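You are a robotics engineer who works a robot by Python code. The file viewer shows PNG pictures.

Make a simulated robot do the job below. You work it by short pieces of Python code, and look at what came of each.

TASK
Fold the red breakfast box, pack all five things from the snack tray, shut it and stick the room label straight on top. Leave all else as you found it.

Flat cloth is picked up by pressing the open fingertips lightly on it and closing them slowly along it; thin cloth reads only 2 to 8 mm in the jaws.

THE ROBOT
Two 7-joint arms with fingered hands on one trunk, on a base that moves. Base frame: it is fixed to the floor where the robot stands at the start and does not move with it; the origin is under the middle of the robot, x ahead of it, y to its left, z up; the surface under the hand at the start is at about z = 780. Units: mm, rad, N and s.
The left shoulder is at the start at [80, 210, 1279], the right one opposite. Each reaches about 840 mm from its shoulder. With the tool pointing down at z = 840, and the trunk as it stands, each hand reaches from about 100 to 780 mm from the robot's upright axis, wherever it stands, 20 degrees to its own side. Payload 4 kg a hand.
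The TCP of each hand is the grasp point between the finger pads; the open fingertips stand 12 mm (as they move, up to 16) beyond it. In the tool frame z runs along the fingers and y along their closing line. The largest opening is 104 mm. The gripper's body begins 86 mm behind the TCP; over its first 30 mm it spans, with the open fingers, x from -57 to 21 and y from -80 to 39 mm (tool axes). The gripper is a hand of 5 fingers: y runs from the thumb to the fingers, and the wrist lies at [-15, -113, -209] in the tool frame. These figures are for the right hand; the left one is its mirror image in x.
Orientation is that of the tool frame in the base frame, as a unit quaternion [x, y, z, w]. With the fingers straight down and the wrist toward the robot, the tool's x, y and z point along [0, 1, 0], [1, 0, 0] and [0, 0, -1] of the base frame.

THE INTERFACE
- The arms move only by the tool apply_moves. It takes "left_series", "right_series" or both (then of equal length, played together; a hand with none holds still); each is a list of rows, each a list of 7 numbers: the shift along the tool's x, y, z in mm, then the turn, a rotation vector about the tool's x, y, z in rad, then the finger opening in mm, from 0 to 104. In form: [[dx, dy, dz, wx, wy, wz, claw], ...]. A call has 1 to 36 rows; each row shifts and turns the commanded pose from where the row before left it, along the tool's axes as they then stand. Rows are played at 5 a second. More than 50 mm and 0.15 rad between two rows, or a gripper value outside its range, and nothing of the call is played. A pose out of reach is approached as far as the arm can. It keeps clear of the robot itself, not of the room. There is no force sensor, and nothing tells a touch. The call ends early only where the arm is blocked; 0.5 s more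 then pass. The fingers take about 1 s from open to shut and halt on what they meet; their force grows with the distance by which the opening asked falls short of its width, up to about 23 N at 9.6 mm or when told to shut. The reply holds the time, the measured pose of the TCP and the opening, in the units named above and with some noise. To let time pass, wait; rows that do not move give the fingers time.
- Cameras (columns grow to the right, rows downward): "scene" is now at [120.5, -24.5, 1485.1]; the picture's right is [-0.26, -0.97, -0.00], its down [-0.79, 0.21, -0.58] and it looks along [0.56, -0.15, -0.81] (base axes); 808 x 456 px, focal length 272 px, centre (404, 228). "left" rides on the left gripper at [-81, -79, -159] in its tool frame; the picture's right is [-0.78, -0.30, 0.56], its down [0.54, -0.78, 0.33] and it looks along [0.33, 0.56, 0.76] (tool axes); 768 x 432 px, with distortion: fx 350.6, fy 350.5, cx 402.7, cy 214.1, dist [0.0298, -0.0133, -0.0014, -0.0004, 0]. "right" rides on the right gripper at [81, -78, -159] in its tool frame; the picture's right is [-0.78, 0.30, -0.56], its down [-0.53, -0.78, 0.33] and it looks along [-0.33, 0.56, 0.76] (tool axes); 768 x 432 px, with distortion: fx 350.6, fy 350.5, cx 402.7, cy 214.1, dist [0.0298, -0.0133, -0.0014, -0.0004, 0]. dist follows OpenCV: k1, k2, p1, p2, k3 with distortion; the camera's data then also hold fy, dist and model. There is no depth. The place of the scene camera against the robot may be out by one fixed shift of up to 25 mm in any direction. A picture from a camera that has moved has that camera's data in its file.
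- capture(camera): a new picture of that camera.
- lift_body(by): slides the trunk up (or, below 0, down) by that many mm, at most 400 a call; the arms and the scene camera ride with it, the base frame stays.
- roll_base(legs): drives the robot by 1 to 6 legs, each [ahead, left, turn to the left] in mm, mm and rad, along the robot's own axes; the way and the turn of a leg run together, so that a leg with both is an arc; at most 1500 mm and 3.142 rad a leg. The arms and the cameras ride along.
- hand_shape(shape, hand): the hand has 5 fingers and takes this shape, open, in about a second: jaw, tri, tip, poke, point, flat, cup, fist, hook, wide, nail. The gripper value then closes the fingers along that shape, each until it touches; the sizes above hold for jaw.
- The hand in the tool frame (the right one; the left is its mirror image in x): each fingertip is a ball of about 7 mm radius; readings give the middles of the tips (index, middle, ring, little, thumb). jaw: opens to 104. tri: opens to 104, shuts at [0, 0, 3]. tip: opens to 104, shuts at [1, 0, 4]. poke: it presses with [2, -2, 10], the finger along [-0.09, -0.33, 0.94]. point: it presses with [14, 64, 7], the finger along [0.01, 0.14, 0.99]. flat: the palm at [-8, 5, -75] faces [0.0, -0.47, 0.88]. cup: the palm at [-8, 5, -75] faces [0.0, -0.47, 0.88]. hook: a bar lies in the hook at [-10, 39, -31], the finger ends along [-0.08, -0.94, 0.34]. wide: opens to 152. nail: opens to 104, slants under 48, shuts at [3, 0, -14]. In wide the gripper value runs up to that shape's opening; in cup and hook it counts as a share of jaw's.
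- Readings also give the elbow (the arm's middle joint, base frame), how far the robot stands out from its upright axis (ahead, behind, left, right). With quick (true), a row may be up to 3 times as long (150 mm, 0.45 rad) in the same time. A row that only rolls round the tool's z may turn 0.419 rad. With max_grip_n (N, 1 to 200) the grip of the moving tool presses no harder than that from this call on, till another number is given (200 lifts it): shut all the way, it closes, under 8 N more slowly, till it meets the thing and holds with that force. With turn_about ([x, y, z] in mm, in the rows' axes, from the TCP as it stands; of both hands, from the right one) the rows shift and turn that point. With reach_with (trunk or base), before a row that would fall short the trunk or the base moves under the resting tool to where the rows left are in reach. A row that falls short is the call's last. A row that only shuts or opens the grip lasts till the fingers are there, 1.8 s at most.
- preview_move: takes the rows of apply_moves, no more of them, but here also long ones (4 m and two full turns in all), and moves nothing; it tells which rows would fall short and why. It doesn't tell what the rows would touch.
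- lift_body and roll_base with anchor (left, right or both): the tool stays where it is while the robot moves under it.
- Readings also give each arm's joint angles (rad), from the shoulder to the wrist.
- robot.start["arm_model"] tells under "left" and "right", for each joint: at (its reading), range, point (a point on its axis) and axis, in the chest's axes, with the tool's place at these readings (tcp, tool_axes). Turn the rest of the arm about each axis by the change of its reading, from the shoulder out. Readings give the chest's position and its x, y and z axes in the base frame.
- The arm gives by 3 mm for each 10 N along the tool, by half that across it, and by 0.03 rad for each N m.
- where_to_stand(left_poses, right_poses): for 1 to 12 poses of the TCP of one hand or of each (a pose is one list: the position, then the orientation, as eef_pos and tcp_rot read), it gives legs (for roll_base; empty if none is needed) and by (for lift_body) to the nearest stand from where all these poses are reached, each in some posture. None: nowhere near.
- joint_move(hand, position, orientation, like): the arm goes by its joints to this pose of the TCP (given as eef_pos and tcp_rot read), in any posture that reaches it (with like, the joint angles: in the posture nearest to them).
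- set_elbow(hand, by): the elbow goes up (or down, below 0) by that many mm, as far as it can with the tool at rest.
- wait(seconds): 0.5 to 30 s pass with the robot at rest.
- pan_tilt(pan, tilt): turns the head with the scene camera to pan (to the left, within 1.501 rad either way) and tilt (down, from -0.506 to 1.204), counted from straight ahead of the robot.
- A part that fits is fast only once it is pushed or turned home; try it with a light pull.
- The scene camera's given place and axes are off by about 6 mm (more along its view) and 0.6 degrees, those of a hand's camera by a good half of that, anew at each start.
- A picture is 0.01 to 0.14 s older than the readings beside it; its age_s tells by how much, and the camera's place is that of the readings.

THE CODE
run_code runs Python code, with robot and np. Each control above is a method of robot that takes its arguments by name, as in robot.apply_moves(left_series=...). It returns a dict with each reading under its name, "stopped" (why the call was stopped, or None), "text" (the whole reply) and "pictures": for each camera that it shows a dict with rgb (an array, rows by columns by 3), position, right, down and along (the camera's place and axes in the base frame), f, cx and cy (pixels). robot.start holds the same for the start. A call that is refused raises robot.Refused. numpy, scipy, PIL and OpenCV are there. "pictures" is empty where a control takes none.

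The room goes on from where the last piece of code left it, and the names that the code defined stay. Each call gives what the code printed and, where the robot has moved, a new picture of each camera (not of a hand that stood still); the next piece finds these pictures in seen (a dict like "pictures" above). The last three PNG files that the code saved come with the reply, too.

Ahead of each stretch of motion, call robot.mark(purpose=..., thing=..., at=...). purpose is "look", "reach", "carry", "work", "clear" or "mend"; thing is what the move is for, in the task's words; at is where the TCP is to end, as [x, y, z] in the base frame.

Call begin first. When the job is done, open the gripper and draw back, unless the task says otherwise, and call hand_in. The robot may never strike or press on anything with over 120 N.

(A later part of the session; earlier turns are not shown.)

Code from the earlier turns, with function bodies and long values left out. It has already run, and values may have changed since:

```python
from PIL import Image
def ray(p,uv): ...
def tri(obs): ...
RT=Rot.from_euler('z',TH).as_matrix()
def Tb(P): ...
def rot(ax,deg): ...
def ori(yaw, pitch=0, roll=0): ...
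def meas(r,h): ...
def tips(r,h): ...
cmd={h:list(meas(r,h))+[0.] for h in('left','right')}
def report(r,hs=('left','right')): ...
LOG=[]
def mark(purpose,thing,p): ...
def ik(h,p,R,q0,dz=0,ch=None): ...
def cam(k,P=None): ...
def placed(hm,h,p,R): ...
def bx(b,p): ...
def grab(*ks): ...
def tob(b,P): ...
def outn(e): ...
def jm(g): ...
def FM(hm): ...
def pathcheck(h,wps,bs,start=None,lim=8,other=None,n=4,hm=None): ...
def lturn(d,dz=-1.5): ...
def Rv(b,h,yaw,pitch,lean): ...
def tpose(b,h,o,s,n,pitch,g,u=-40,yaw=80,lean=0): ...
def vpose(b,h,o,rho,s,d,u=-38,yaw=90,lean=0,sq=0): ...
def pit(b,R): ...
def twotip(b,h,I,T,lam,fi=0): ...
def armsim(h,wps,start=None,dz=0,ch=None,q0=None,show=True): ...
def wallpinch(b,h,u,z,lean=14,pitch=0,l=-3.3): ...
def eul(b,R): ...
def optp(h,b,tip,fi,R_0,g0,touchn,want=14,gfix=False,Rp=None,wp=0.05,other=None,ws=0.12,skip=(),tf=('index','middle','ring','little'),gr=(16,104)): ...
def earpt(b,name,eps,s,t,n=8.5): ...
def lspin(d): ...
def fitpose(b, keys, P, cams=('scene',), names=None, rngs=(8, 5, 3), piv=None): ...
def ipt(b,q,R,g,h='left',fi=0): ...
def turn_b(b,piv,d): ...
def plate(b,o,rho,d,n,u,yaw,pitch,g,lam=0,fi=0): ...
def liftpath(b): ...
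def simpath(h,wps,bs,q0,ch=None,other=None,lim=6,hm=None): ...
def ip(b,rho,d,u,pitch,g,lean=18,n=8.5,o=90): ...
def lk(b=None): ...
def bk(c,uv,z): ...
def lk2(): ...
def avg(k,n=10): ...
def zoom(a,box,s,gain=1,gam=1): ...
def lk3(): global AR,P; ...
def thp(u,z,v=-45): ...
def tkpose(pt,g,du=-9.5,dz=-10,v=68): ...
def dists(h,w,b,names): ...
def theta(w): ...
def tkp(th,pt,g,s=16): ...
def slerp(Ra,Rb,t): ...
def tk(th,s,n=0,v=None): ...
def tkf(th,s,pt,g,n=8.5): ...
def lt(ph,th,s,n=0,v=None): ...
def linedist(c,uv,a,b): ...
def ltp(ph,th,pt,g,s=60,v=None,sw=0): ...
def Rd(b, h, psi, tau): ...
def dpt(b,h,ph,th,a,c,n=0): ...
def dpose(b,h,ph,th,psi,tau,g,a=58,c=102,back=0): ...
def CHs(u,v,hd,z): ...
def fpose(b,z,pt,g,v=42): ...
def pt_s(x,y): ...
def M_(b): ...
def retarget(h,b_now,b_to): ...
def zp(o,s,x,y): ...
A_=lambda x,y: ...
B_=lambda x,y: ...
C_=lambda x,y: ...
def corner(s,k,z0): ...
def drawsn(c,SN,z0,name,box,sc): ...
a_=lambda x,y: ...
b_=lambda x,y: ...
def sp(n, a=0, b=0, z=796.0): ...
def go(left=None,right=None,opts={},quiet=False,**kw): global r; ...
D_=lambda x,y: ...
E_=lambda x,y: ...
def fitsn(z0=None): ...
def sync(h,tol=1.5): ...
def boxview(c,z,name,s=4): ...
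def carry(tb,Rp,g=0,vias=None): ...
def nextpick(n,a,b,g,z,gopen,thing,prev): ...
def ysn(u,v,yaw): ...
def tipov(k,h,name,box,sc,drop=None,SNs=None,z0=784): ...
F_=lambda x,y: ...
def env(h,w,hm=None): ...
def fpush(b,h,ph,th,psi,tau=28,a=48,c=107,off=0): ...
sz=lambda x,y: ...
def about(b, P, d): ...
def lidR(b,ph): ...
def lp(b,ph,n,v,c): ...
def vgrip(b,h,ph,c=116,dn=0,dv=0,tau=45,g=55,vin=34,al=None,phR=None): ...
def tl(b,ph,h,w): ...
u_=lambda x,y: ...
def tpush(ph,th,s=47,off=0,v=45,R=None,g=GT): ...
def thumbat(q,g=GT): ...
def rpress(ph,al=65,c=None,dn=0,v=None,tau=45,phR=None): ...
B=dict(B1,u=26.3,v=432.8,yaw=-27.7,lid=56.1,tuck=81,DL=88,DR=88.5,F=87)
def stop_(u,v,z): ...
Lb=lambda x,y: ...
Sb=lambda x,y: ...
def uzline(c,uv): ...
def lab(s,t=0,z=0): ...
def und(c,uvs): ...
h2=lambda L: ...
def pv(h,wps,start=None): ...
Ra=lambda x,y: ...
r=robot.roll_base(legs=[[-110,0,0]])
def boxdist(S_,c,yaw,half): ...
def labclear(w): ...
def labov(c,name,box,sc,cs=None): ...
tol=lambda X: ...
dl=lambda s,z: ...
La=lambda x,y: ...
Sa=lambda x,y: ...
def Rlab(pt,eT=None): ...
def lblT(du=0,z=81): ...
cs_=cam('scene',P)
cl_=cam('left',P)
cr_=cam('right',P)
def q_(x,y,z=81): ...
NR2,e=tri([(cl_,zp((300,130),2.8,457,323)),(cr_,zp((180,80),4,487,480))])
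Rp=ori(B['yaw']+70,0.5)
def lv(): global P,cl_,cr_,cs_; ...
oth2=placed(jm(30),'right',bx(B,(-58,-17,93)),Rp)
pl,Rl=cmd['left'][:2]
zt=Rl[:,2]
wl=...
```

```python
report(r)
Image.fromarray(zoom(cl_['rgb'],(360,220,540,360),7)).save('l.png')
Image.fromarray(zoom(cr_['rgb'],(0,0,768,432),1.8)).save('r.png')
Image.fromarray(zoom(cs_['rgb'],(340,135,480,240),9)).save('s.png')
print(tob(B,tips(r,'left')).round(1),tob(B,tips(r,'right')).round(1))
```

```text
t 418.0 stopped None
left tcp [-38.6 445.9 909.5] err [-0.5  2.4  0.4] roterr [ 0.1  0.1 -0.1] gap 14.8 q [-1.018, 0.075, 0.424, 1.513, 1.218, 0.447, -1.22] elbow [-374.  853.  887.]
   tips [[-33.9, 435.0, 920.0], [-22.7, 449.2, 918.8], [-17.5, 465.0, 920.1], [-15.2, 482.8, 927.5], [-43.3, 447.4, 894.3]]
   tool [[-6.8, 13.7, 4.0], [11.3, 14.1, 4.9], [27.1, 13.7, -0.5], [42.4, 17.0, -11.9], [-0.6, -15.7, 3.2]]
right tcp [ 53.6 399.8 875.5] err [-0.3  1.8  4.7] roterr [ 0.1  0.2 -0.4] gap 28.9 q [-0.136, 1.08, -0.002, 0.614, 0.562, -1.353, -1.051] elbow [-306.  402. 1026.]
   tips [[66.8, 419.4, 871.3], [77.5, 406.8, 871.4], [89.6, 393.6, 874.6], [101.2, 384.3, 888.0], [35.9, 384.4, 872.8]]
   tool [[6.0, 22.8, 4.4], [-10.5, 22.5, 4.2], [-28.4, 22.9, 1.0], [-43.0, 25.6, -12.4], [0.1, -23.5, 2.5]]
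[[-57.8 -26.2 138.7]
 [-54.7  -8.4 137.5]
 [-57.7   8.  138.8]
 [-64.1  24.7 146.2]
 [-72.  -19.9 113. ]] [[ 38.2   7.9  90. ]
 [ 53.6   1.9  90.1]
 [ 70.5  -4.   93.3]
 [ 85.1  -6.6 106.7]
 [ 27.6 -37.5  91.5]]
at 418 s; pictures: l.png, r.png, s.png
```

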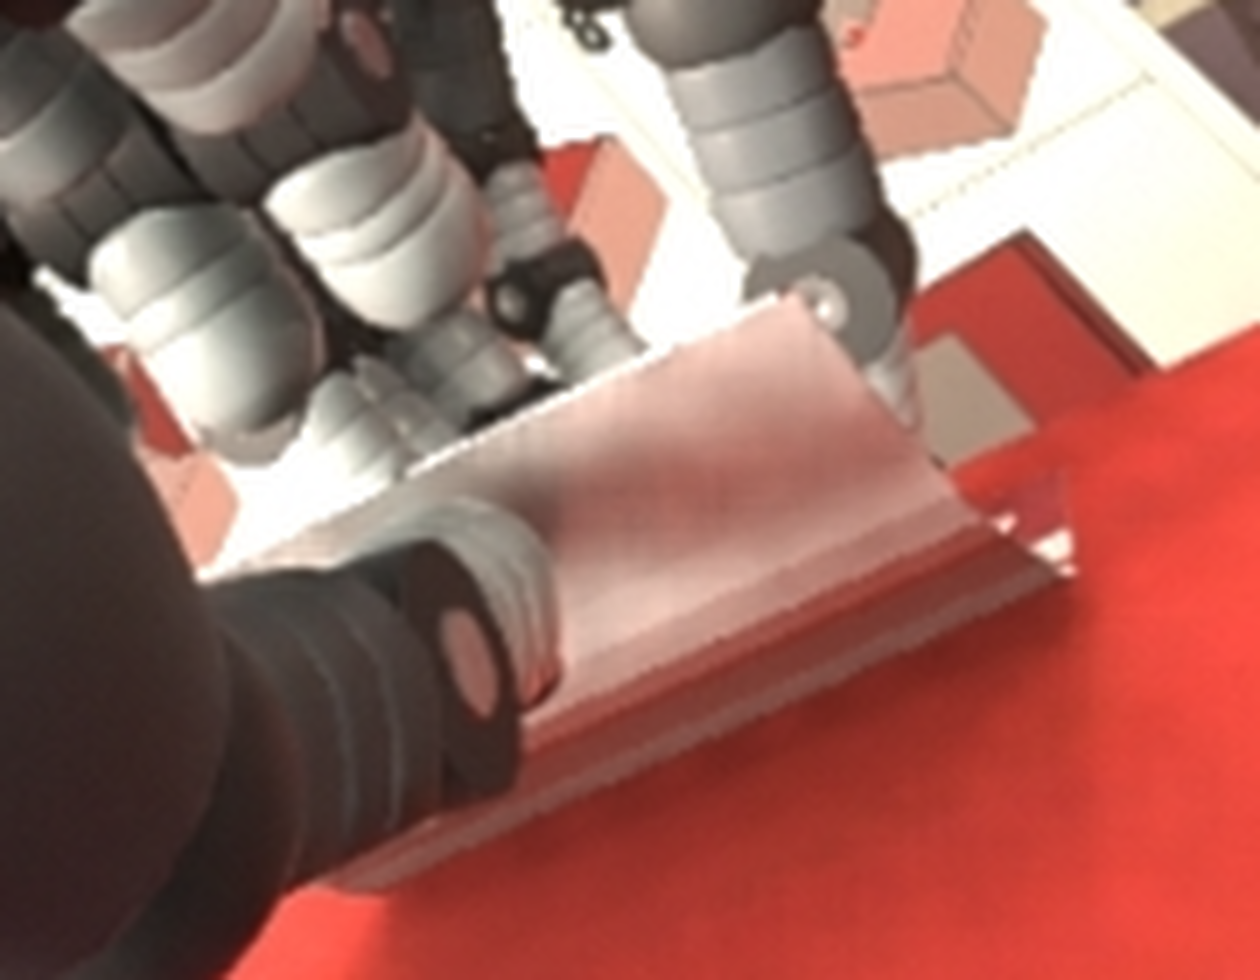

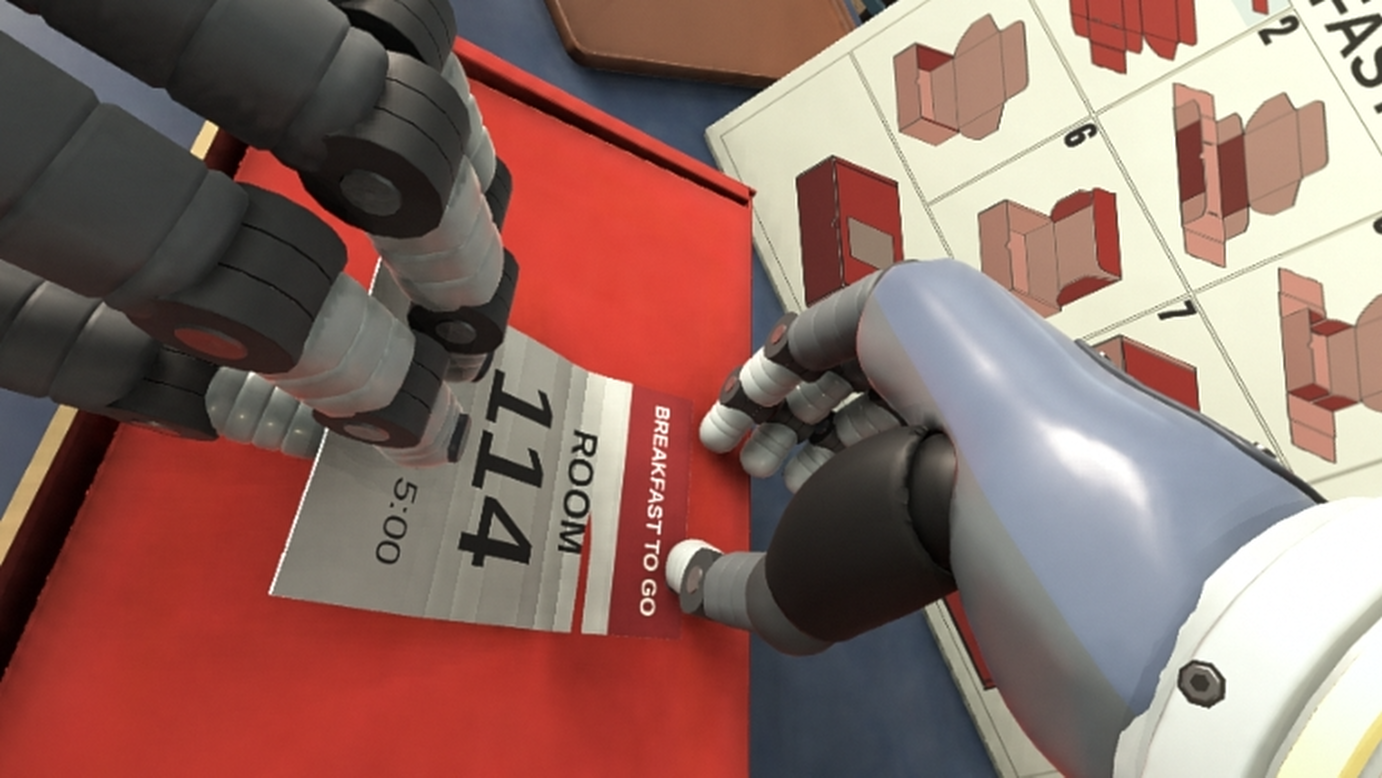

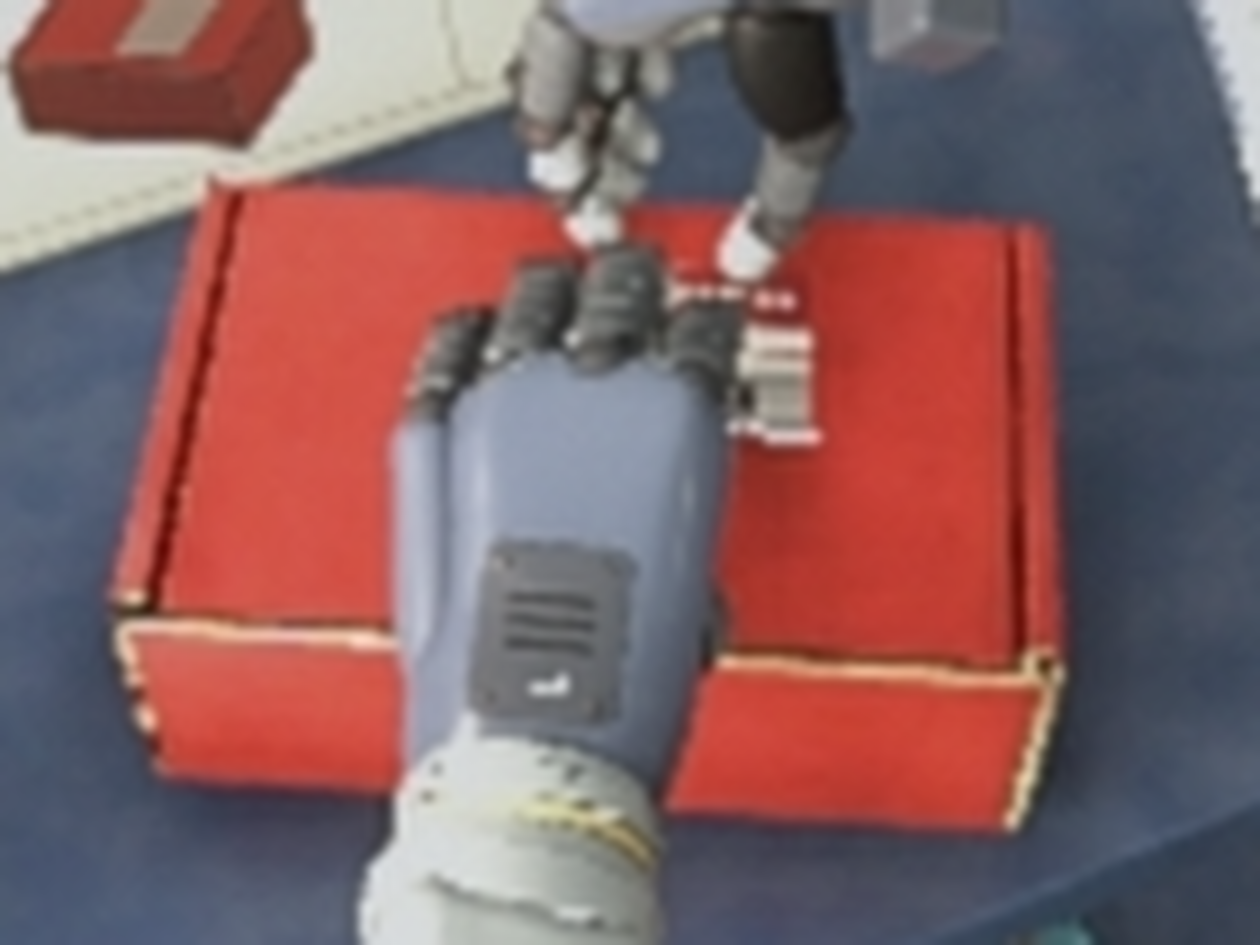

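```python
def q2(x,y,z=81): return tob(B,bk(cr_,zp((0,0),1.8,x,y),781.3+z)).round(1)
a,b=q2(749,207),q2(749,770);print('back edge',a,b,np.degrees(np.arctan2(a[0]-b[0],a[1]-b[1])))
a,b=q2(633,383),q2(606,634);print('header',a,b,np.degrees(np.arctan2(a[0]-b[0],a[1]-b[1])))
print('FR',q2(678,640),'FL',q2(692,398))
NR3,e=tri([(cl_,zp((360,220),7,795,295)),(cr_,zp((0,0),1.8,271,595))]);NR3=Tb(NR3);print(tob(B,NR3).round(1),e)
p,R=meas(r,'left');print('NR in tool now',((NR3-p)@R).round(1),'thumb',r['left_fingertips'][4])
p_,R_=meas(LOG[-3],'left');print('before',((Tb(NR2)-p_)@R_).round(1),LOG[-3]['left_fingertips'][4], tob(B,p_).round(1))
print('now',tob(B,p).round(1),'cmd',tob(B,cmd['left'][0]).round(1))
for x,y in ((425,617),(535,628),(572,632)):
    o=Tb(cr_['position']);d=RT.T@ray(cr_,[zp((0,0),1.8,x,y)])[0]
    ob=tob(B,o);db=d@rot('z',B['yaw']);t=(-52.5-ob[1])/db[1];print((ob+db*t).round(1))
print(r['text'])
```

```text
back edge [ 60.9 117.8  81. ] [ 57.2 -91.1  81. ] 1.014706654901499
header [11.9 21.7 81. ] [  8.9 -55.6  81. ] 2.2225241574147603
FR [ 32.  -56.7  81. ] FL [34.7 21.8 81. ]
[-69.5 -52.6 121.1] [0.6111951880352563, 0.6111951880352308]
NR in tool now [-33.2  -7.3   5.9] thumb [-0.6, -15.7, 3.2]
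before [-34.7   0.7  -2.8] [-1.3, -6.3, 3.6] [-38.5 -21.5 111.9]
now [-67.1 -18.9 128.2] cmd [-65.6 -20.8 127.8]
[-36.9 -52.5  73.8]
[  1.  -52.5  44. ]
[ 19.4 -52.5  28.5]
time_s: 418.0
left_eef_pos: [598.0, -186.1, 909.5]
left_tcp_rot: [0.816, 0.272, 0.127, 0.495]
left_finger_gap: 14.8
left_shape: jaw
left_fingertips: [[-6.8, 13.7, 4.0], [11.3, 14.1, 4.9], [27.1, 13.7, -0.5], [42.4, 17.0, -11.9], [-0.6, -15.7, 3.2]]
left_joint angles: [-1.018, 0.075, 0.424, 1.513, 1.218, 0.447, -1.22]
left_elbow: [420.9, 311.2, 887.3]
right_eef_pos: [669.0, -260.8, 875.5]
right_tcp_rot: [0.564, 0.826, 0.004, 0.001]
right_finger_gap: 28.9
right_shape: jaw
right_fingertips: [[6.0, 22.8, 4.4], [-10.5, 22.5, 4.2], [-28.4, 22.9, 1.0], [-43.0, 25.6, -12.4], [0.1, -23.5, 2.5]]
right_joint angles: [-0.136, 1.08, -0.002, 0.614, 0.562, -1.353, -1.051]
right_elbow: [331.7, -135.9, 1025.8]
left joints allow a turn about the tool's z of: [0.349, -1.396]
trunk travel left (down, up): [-563.0, 277.0]
robot x, y, heading: [217.2, 220.1, -0.781]
stands out: [727.0, 270.0, 299.0, 283.0]
chest position: [222.8, 220.3, 1187.1]
chest axes: [[0.7062, -0.708, -0.0012], [0.708, 0.7062, 0.0], [0.0009, -0.0009, 1.0]]
head pan, tilt: [0.0, 1.0]
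at 418 s; pictures: none, as the robot has not moved
```

```python
Bold=dict(B)
pl,Rl=cmd['left'][:2]
w1=(pl+rot('z',B['yaw'])@np.array([-12,0,1.]),Rl,14,4)
mark('clear','room label',w1[0])
go(left=[w1])
P=grab('scene','left','right')
cs_=cam('scene',P);cl_=cam('left',P);cr_=cam('right',P)
Image.fromarray(zoom(cl_['rgb'],(360,220,560,380),6)).save('l.png')
Image.fromarray(zoom(cr_['rgb'],(0,0,768,432),1.8)).save('r.png')
Image.fromarray(zoom(cs_['rgb'],(340,135,480,240),9)).save('s.png')
report(r,['right'])
```

```text
rows 4
t 419.2 stopped None
left tcp [-47.  450.7 908.5] err [ 1.6  1.5 -1.6] roterr [ 0.1  0.1 -0.1] gap 14.8 q [-1.038, 0.038, 0.408, 1.546, 1.257, 0.482, -1.246] elbow [-378.  864.  889.]
   tips [[-42.4, 439.9, 919.0], [-31.1, 454.0, 917.8], [-25.9, 469.8, 919.1], [-23.7, 487.6, 926.5], [-51.8, 452.2, 893.3]]
   tool [[-6.8, 13.7, 4.0], [11.3, 14.1, 4.9], [27.1, 13.7, -0.5], [42.4, 17.0, -11.9], [-0.6, -15.7, 3.2]]
t 419.2 stopped None
right tcp [ 54.1 399.7 875.1] err [0.2 1.6 4.3] roterr [ 0.1  0.  -0.4] gap 30.9 q [-0.136, 1.079, -0.002, 0.614, 0.564, -1.351, -1.052] elbow [-306.  402. 1026.]
   tips [[67.3, 419.2, 870.9], [78.0, 406.6, 871.1], [90.0, 393.4, 874.3], [101.6, 384.1, 887.7], [37.4, 383.6, 872.4]]
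   tool [[6.0, 22.8, 4.4], [-10.5, 22.5, 4.2], [-28.4, 22.9, 1.0], [-43.0, 25.6, -12.4], [-1.1, -23.2, 2.5]]
at 419 s; pictures: scene, left, l.png, r.png, s.png
```

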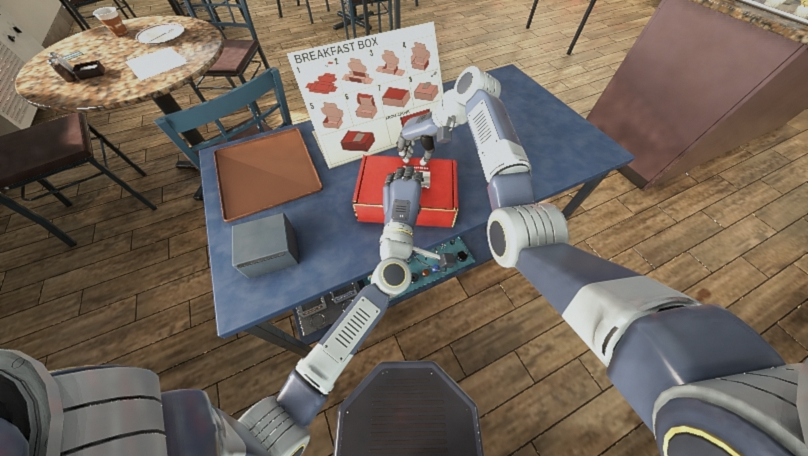

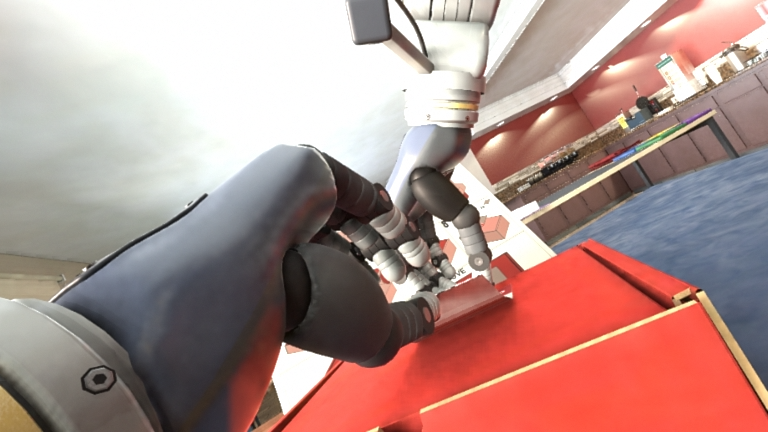

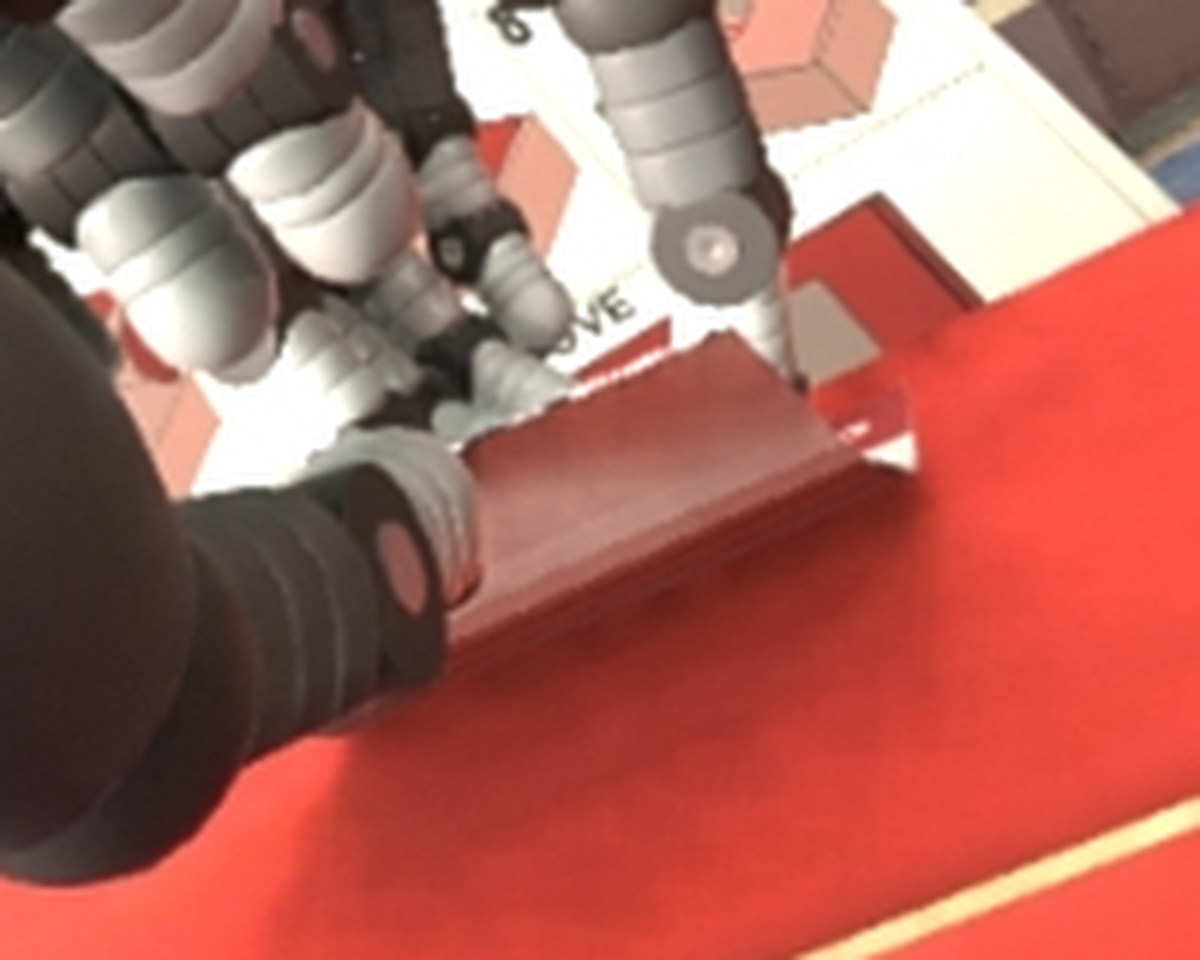

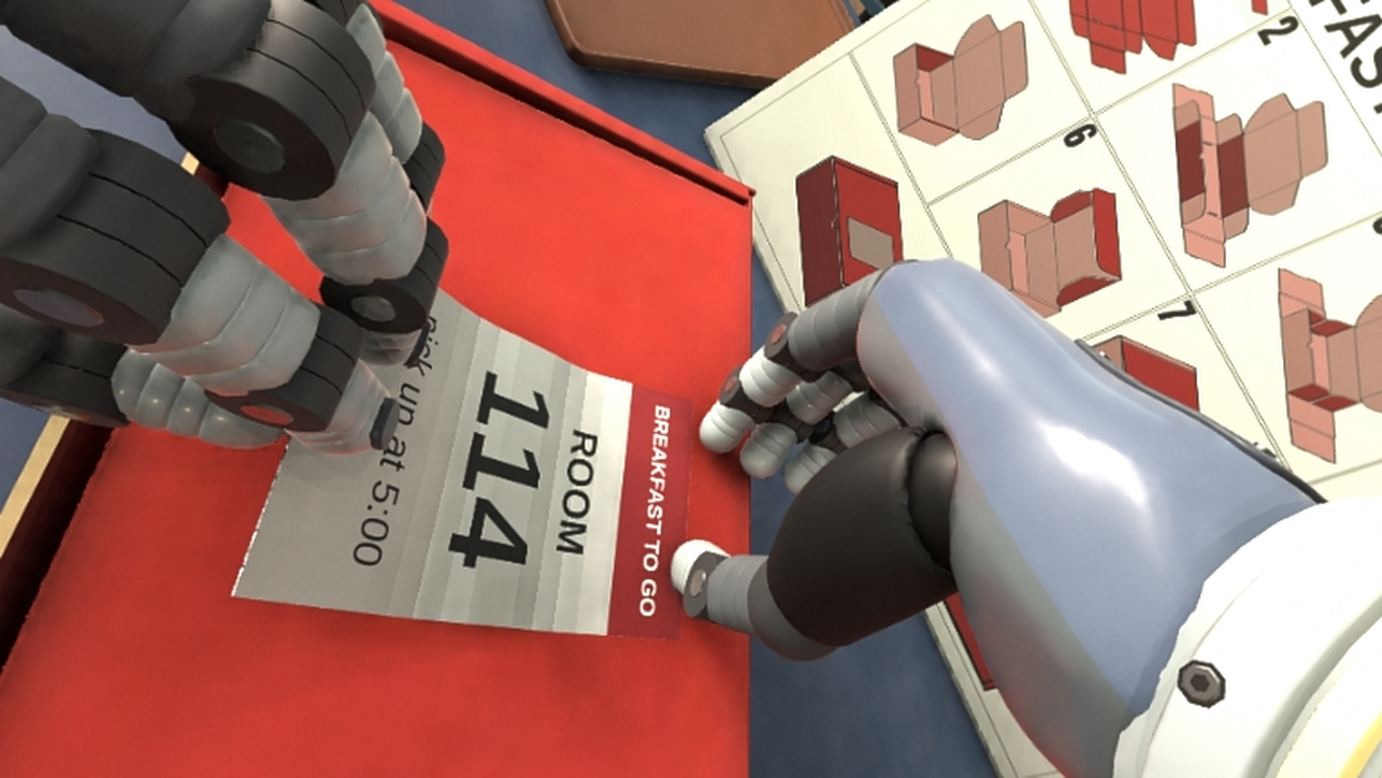

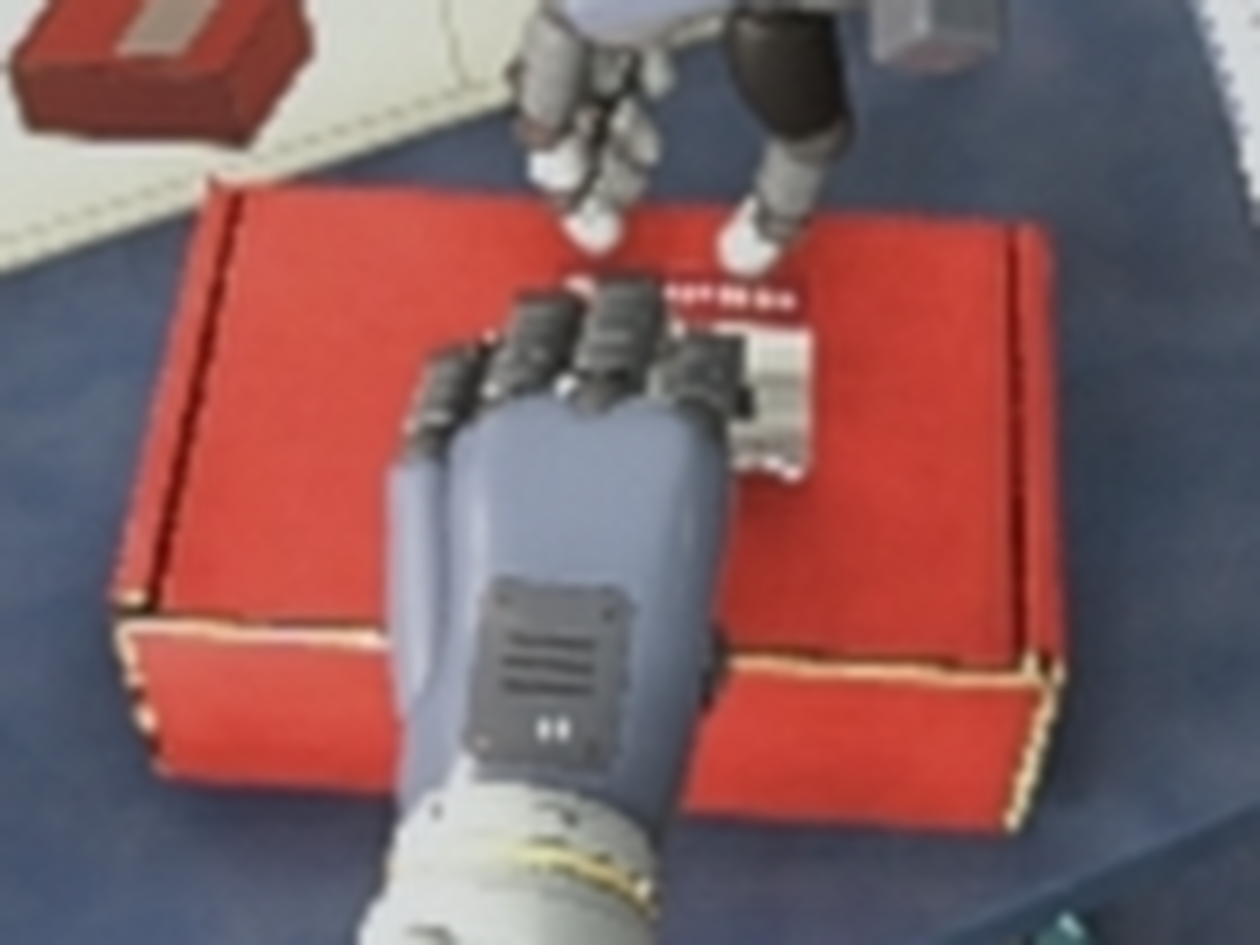

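```python
c_=bx(Bold,(-28.0,-0.7,0));B=dict(Bold,u=c_[0],v=c_[1],yaw=Bold['yaw']-1.05)
labov(cr_,'r.png',(0,0,768,432),1.6,lblT())
print(B, tob(B,cmd['left'][0]).round(1),tob(B,cmd['right'][0]).round(1))
Rp=ori(B['yaw']+70,0.5)
oth2=placed(jm(30),'right',bx(B,(-40,-17,93)),Rp)
pl,Rl=cmd['left'][:2]
for tgt,yw,pt in (((-110,70,190),-7,66),((-100,90,200),-10,70),((-90,110,210),-12,72),((-100,60,180),-7,63)):
    wl=[(bx(B,(-75,-10,140)),Rl,24,15),(bx(B,tgt),ori(B['yaw']+yw,pt),60,30)]
    pathcheck('left',wl,[B]*2,lim=8,other=oth2);print([env('left',w) for w in wl])
```

```text
{'u': np.float64(4.468977768390019), 'v': np.float64(443.2926272663303), 'z': 781.3, 'yaw': -29.45, 'B': 89.5, 'lid': 90, 'DR': 88.5, 'BR': 90, 'tuck': 92, 'pitch': 0, 'roll': 0, 'R': 90, 'Ri': 180, 'BL': 87, 'DL': 88, 'F': 87, 'FL': 87, 'FR': 90, 'L': 90, 'Li': 180} [-49.2 -21.  128.8] [ 65.3 -15.1  89.5]
    0 0.25 ['index/OTHER -14']
    0 0.5 ['index/OTHER -9']
    0 0.75 ['index/OTHER -4']
0 [-66. 471. 921.] 24 ['index/OTHER 1'] ik 0.0 [-1.06 -0.05  0.37  1.66  1.37  0.53 -1.33]
    1 0.25 ['index/OTHER 7']
    1 0.5 ['index/OTHER 26']
1 [-57. 558. 971.] 60 [] ik 0.0 [-1.02 -0.32  0.47  1.94  1.33  0.41 -1.25]
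[[287, 168], [297, 127]]
    0 0.25 ['index/OTHER -14']
    0 0.5 ['index/OTHER -9']
    0 0.75 ['index/OTHER -4']
0 [-66. 471. 921.] 24 ['index/OTHER 1'] ik 0.0 [-1.06 -0.05  0.37  1.66  1.37  0.53 -1.33]
    1 0.25 ['index/OTHER 7']
    1 0.5 ['index/OTHER 31']
1 [-38. 571. 981.] 60 [] ik 0.0 [-1.26 -0.39  0.74  1.91  1.12  0.4  -0.91]
[[287, 168], [284, 96]]
    0 0.25 ['index/OTHER -14']
    0 0.5 ['index/OTHER -9']
    0 0.75 ['index/OTHER -4']
0 [-66. 471. 921.] 24 ['index/OTHER 1'] ik 0.0 [-1.06 -0.05  0.37  1.66  1.37  0.53 -1.33]
    1 0.25 ['index/OTHER 7']
1 [-20. 583. 991.] 60 [] ik 0.0 [-1.47 -0.51  0.94  1.88  1.12  0.45 -0.77]
[[287, 168], [271, 75]]
    0 0.25 ['index/OTHER -14']
    0 0.5 ['index/OTHER -9']
    0 0.75 ['index/OTHER -4']
0 [-66. 471. 921.] 24 ['index/OTHER 1'] ik 0.0 [-1.06 -0.05  0.37  1.66  1.37  0.53 -1.33]
    1 0.25 ['index/OTHER 4']
    1 0.5 ['index/OTHER 16']
1 [-53. 545. 961.] 60 [] ik 0.0 [-0.99 -0.26  0.44  1.92  1.49  0.37 -1.43]
[[287, 168], [289, 130]]
at 419 s; pictures: r.png
```

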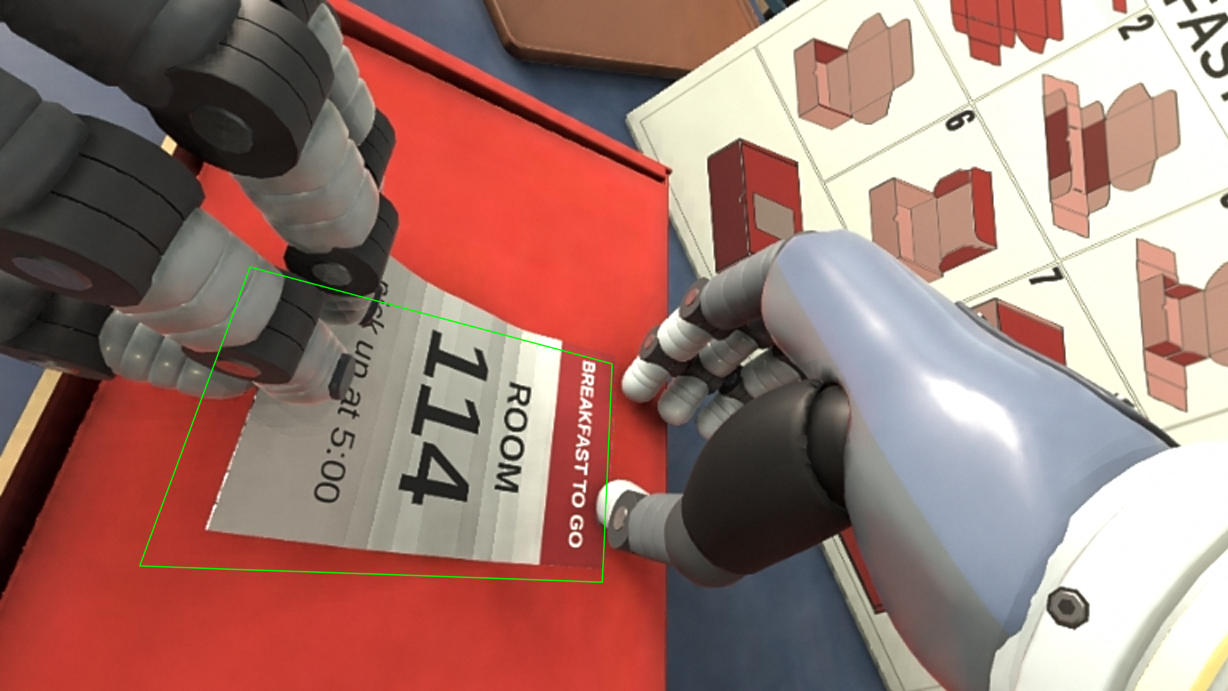

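```python
pl,Rl=cmd['left'][:2]
wl=[(bx(B,(-75,-10,140)),Rl,24,15),(bx(B,(-110,70,190)),ori(B['yaw']-7,66),60,28)]
mark('clear','room label',wl[-1][0])
go(left=wl)
wr=[(bx(B,(60,-15.5,104)),Rp,32,10),(bx(B,(30,-16,112)),Rp,36,18),(bx(B,(10,-17,104)),Rp,36,14),(bx(B,(8,-17,89.5)),Rp,36,5)]
pathcheck('right',wr,[B]*4,lim=3,other=placed(jm(60),'left',*cmd['left'][:2]))
mark('work','room label',wr[-1][0])
go(right=wr)
def lv():
    global P,cs_,cl_,cr_
    P=grab('scene','left','right')
    cs_=cam('scene',P);cl_=cam('left',P);cr_=cam('right',P)
    labov(cs_,'s.png',(340,130,480,245),8,lblT())
    Image.fromarray(zoom(cl_['rgb'],(300,130,768,432),2.8)).save('l.png')
    labov(cr_,'r.png',(180,80,560,380),3.2,lblT())
lv()
print(tob(B,meas(r,'right')[0]).round(1),tob(B,tips(r,'right')).round(1))
```

```text
rows 6
t 421.0 stopped None
left tcp [-55.7 561.1 971.7] err [1.2 2.8 0.4] roterr [0.  0.1 0.1] gap 59.0 q [-1.089, -0.339, 0.518, 1.946, 1.358, 0.433, -1.255] elbow [-386.  973.  909.]
   tips [[-43.8, 545.6, 1003.3], [-34.2, 559.3, 1003.7], [-26.7, 573.9, 1005.5], [-25.0, 592.5, 1013.0], [-66.4, 568.3, 936.0]]
   tool [[-5.5, 36.5, 4.3], [11.3, 36.7, 3.8], [27.5, 37.3, 0.7], [43.4, 40.3, -11.2], [-0.6, -37.8, 2.8]]
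    0 0.25 ['middle/B -1', 'middle/lid -1']
0 [ 49. 400. 885.] 32 [] ik 0.0 [-0.13  1.06 -0.    0.67  0.56 -1.38 -1.02]
1 [ 23. 415. 893.] 36 [] ik 0.0 [-0.14  0.95 -0.01  0.9   0.55 -1.48 -0.95]
2 [  5. 424. 885.] 36 [] ik 0.0 [-0.15  0.87 -0.01  1.02  0.54 -1.5  -0.92]
    3 0.5 ['middle/lid 3']
    3 0.75 ['middle/lid -1']
3 [  3. 425. 871.] 36 ['middle/lid -5'] ik 0.0 [-0.15  0.85 -0.01  1.01  0.55 -1.48 -0.94]
rows 8
t 422.9 stopped None
right tcp [  4.4 425.8 874.1] err [1.3 1.3 3.3] roterr [ 0.  -0.2  0.2] gap 36.6 q [-0.15, 0.848, -0.012, 1.025, 0.546, -1.484, -0.932] elbow [-344.  419.  974.]
   tips [[18.7, 445.9, 870.7], [29.9, 433.0, 871.0], [42.7, 421.9, 873.7], [52.9, 412.2, 886.4], [-15.0, 409.2, 871.4]]
   tool [[5.9, 23.9, 3.7], [-11.2, 23.9, 3.4], [-28.0, 26.4, 0.8], [-42.0, 28.0, -11.9], [0.1, -25.6, 2.4]]
[  8.5 -15.2  92.8] [[ 1.110e+01  9.300e+00  8.940e+01]
 [ 2.720e+01  3.500e+00  8.970e+01]
 [ 4.380e+01  1.000e-01  9.240e+01]
 [ 5.750e+01 -3.200e+00  1.051e+02]
 [-2.000e-01 -3.930e+01  9.010e+01]]
at 423 s; pictures: scene, right, left, s.png, l.png, r.png
```

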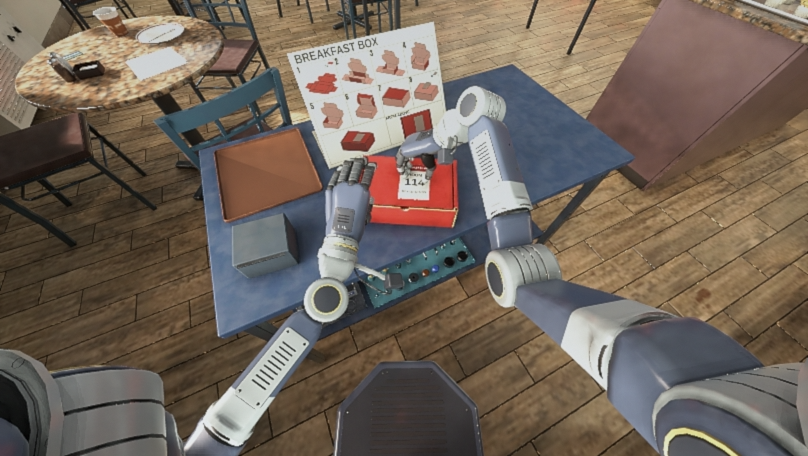

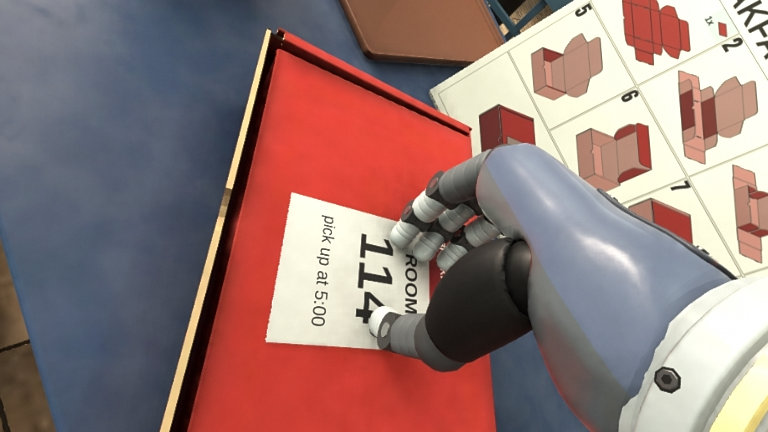

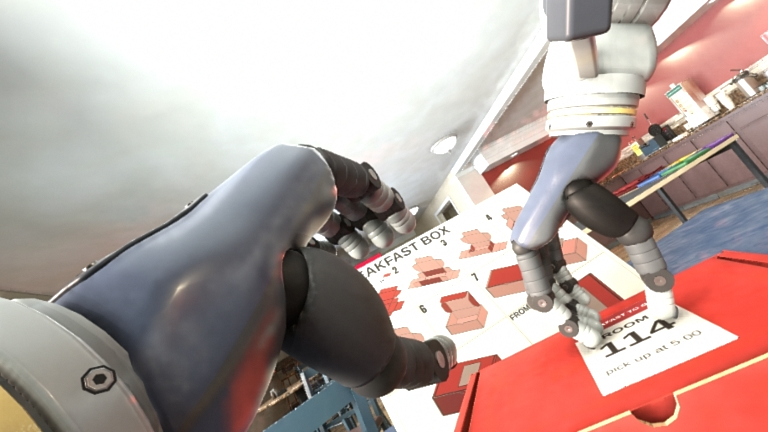

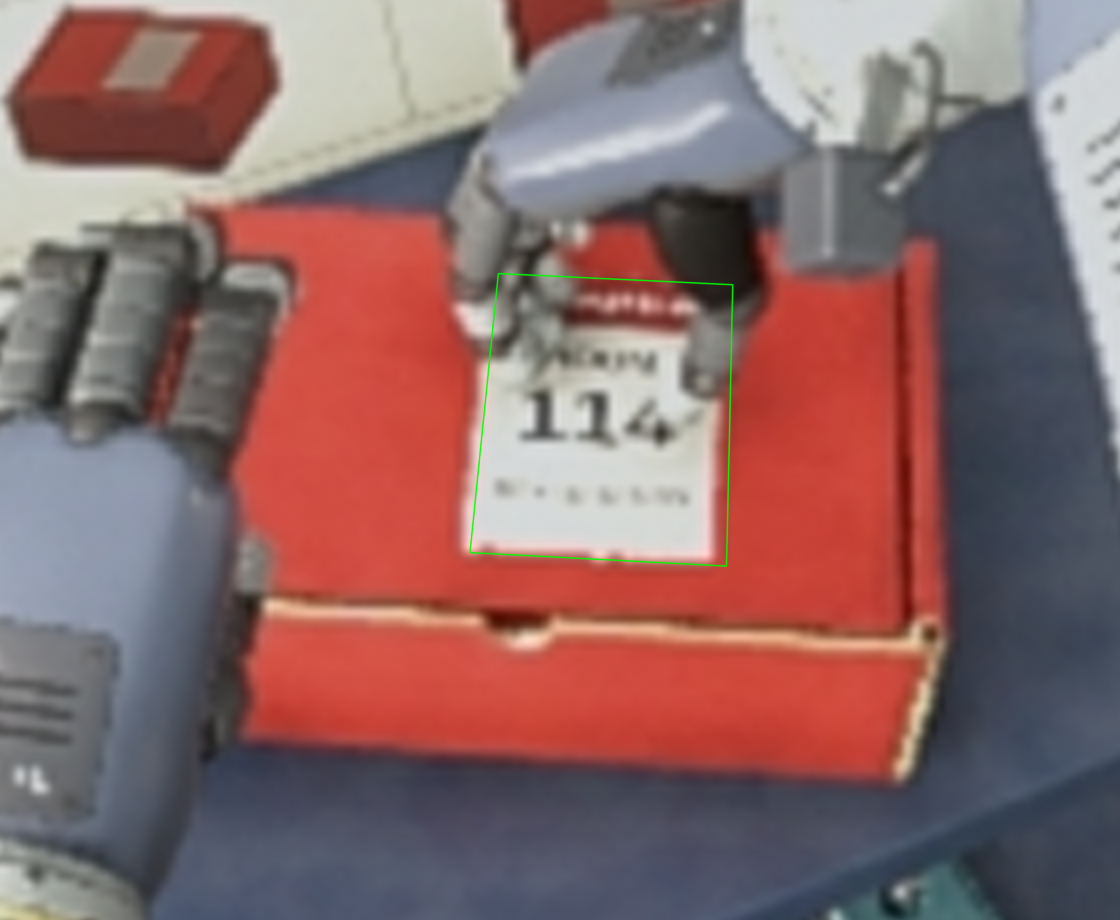

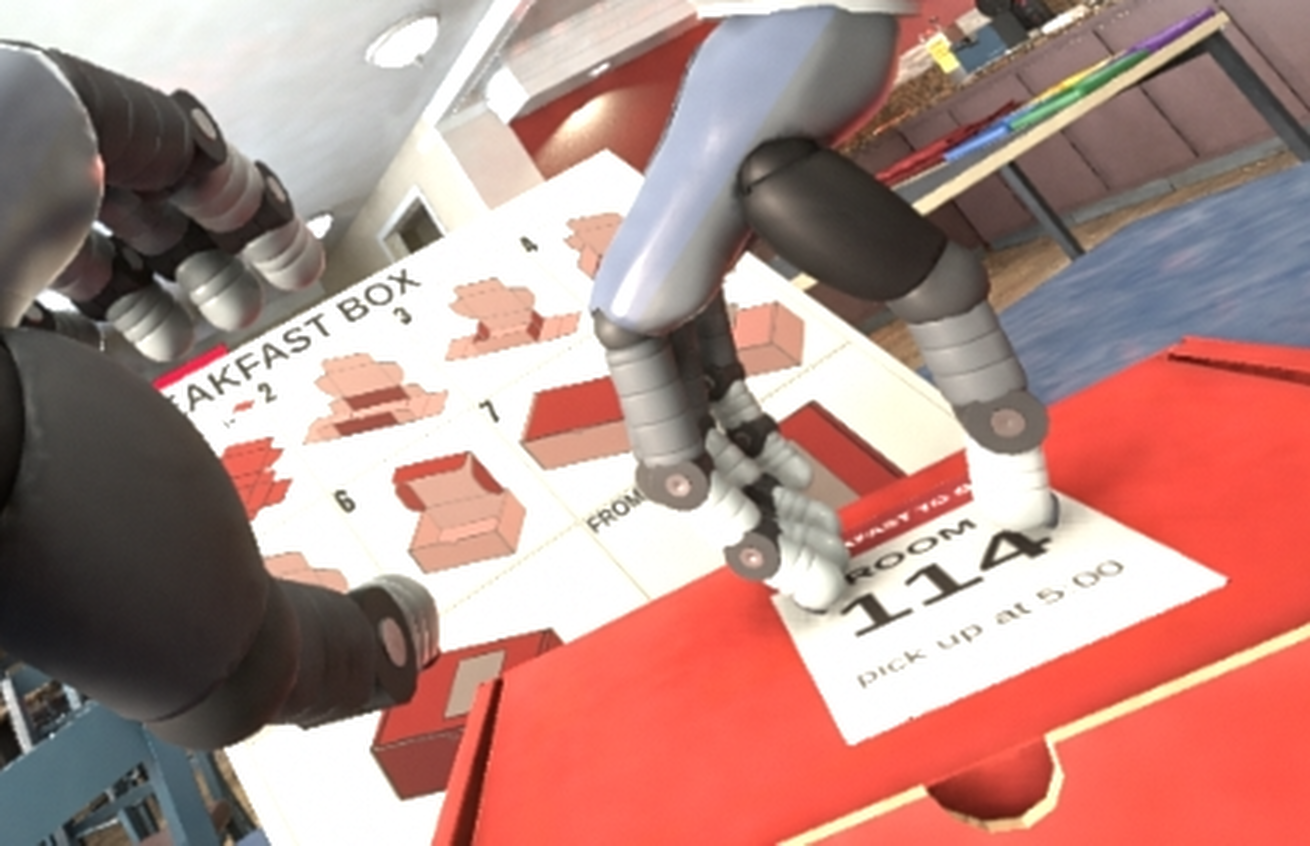

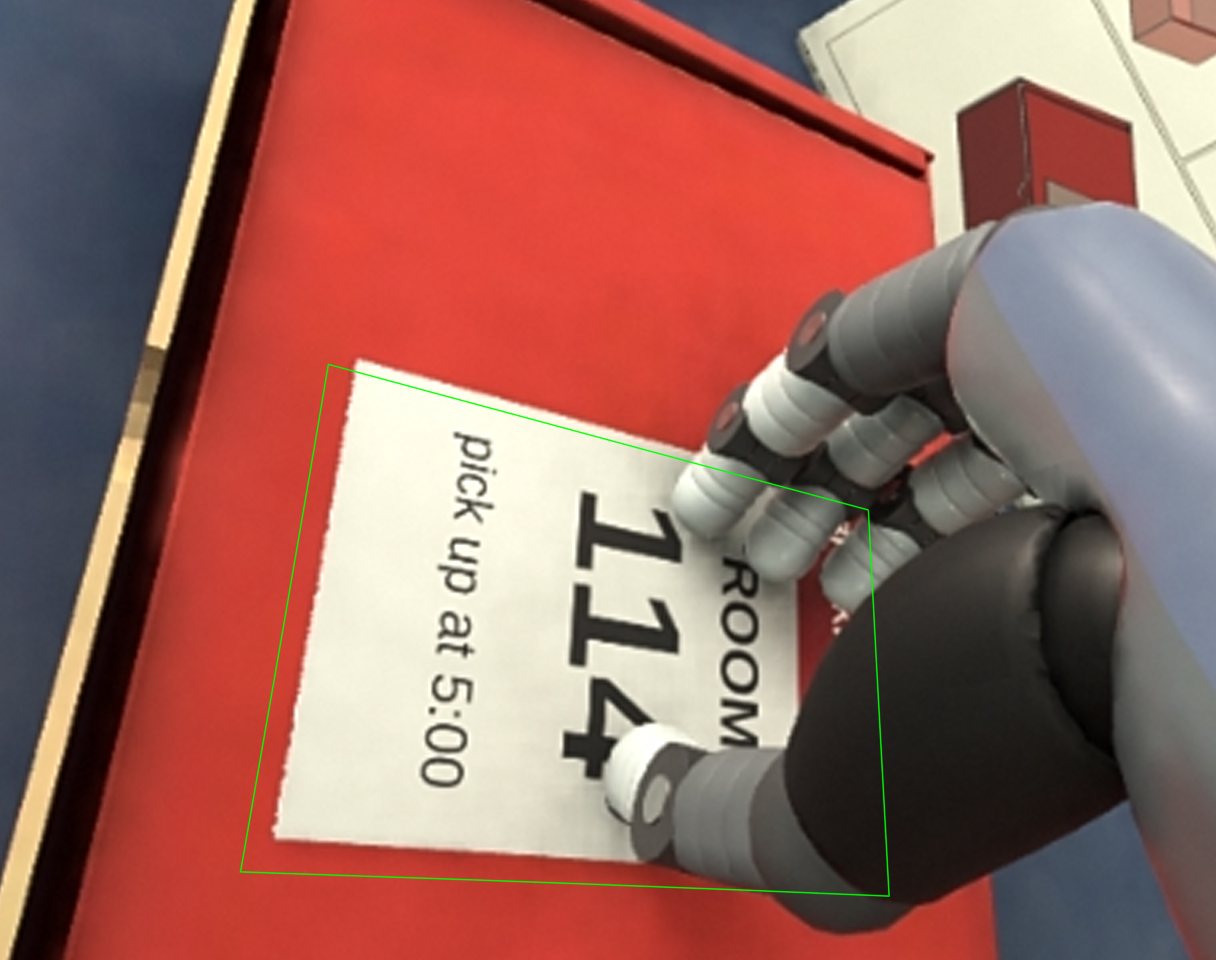

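```python
wr=[(bx(B,(4,-17,102)),Rp,36,12),(bx(B,(-15,-17,101)),Rp,36,20),(bx(B,(-17,-17,89)),Rp,36,6),(bx(B,(-17,-17,89)),Rp,36,6,1),
    (bx(B,(-20,-17,101)),Rp,36,12),(bx(B,(-35,-17,100)),Rp,36,20),(bx(B,(-37,-17,88.3)),Rp,36,6)]
pathcheck('right',wr,[B]*7,lim=-3,other=placed(jm(60),'left',*cmd['left'][:2]))
mark('work','room label',wr[-1][0])
go(right=wr)
lv()
print(tob(B,meas(r,'right')[0]).round(1),tob(B,tips(r,'right')).round(1).tolist())
```

```text
0 [ -0. 427. 883.] 36 [] ik 0.0 [-0.15  0.85 -0.01  1.05  0.54 -1.51 -0.91]
1 [-17. 436. 882.] 36 [] ik 0.0 [-0.15  0.79 -0.01  1.15  0.54 -1.54 -0.88]
2 [-19. 437. 870.] 36 ['middle/lid -5'] ik 0.0 [-0.16  0.77 -0.01  1.15  0.54 -1.52 -0.9 ]
    3 0.25 ['middle/lid -5']
    3 0.5 ['middle/lid -5']
    3 0.75 ['middle/lid -5']
3 [-19. 437. 870.] 36 ['middle/lid -5'] ik 0.0 [-0.16  0.77 -0.01  1.15  0.54 -1.52 -0.9 ]
4 [-21. 438. 882.] 36 [] ik 0.0 [-0.16  0.78 -0.01  1.18  0.54 -1.55 -0.88]
5 [-34. 446. 881.] 36 [] ik 0.0 [-0.16  0.73 -0.02  1.25  0.54 -1.57 -0.85]
    6 0.75 ['middle/lid -3']
6 [-36. 447. 870.] 36 ['middle/lid -6'] ik 0.0 [-0.16  0.71 -0.02  1.25  0.54 -1.55 -0.87]
rows 9
t 425.2 stopped None
right tcp [-35.5 447.6 871.9] err [0.6 1.  2.3] roterr [-0.1 -0.3 -0.3] gap 38.5 q [-0.168, 0.705, -0.023, 1.264, 0.534, -1.55, -0.852] elbow [-375.  430.  947.]
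   tips [[-20.4, 468.0, 868.0], [-9.2, 456.0, 870.0], [2.8, 443.3, 871.5], [12.9, 433.7, 884.3], [-55.5, 430.9, 869.7]]
   tool [[5.8, 24.6, 4.1], [-10.6, 25.4, 2.2], [-28.0, 26.4, 0.8], [-42.0, 28.0, -11.9], [0.2, -26.1, 1.9]]
[-36.9 -15.9  90.6] [[-33.8, 9.3, 86.7], [-18.2, 4.3, 88.7], [-1.5, -0.8, 90.2], [12.1, -4.3, 103.0], [-46.2, -40.2, 88.4]]
at 425 s; pictures: scene, right, s.png, l.png, r.png
```

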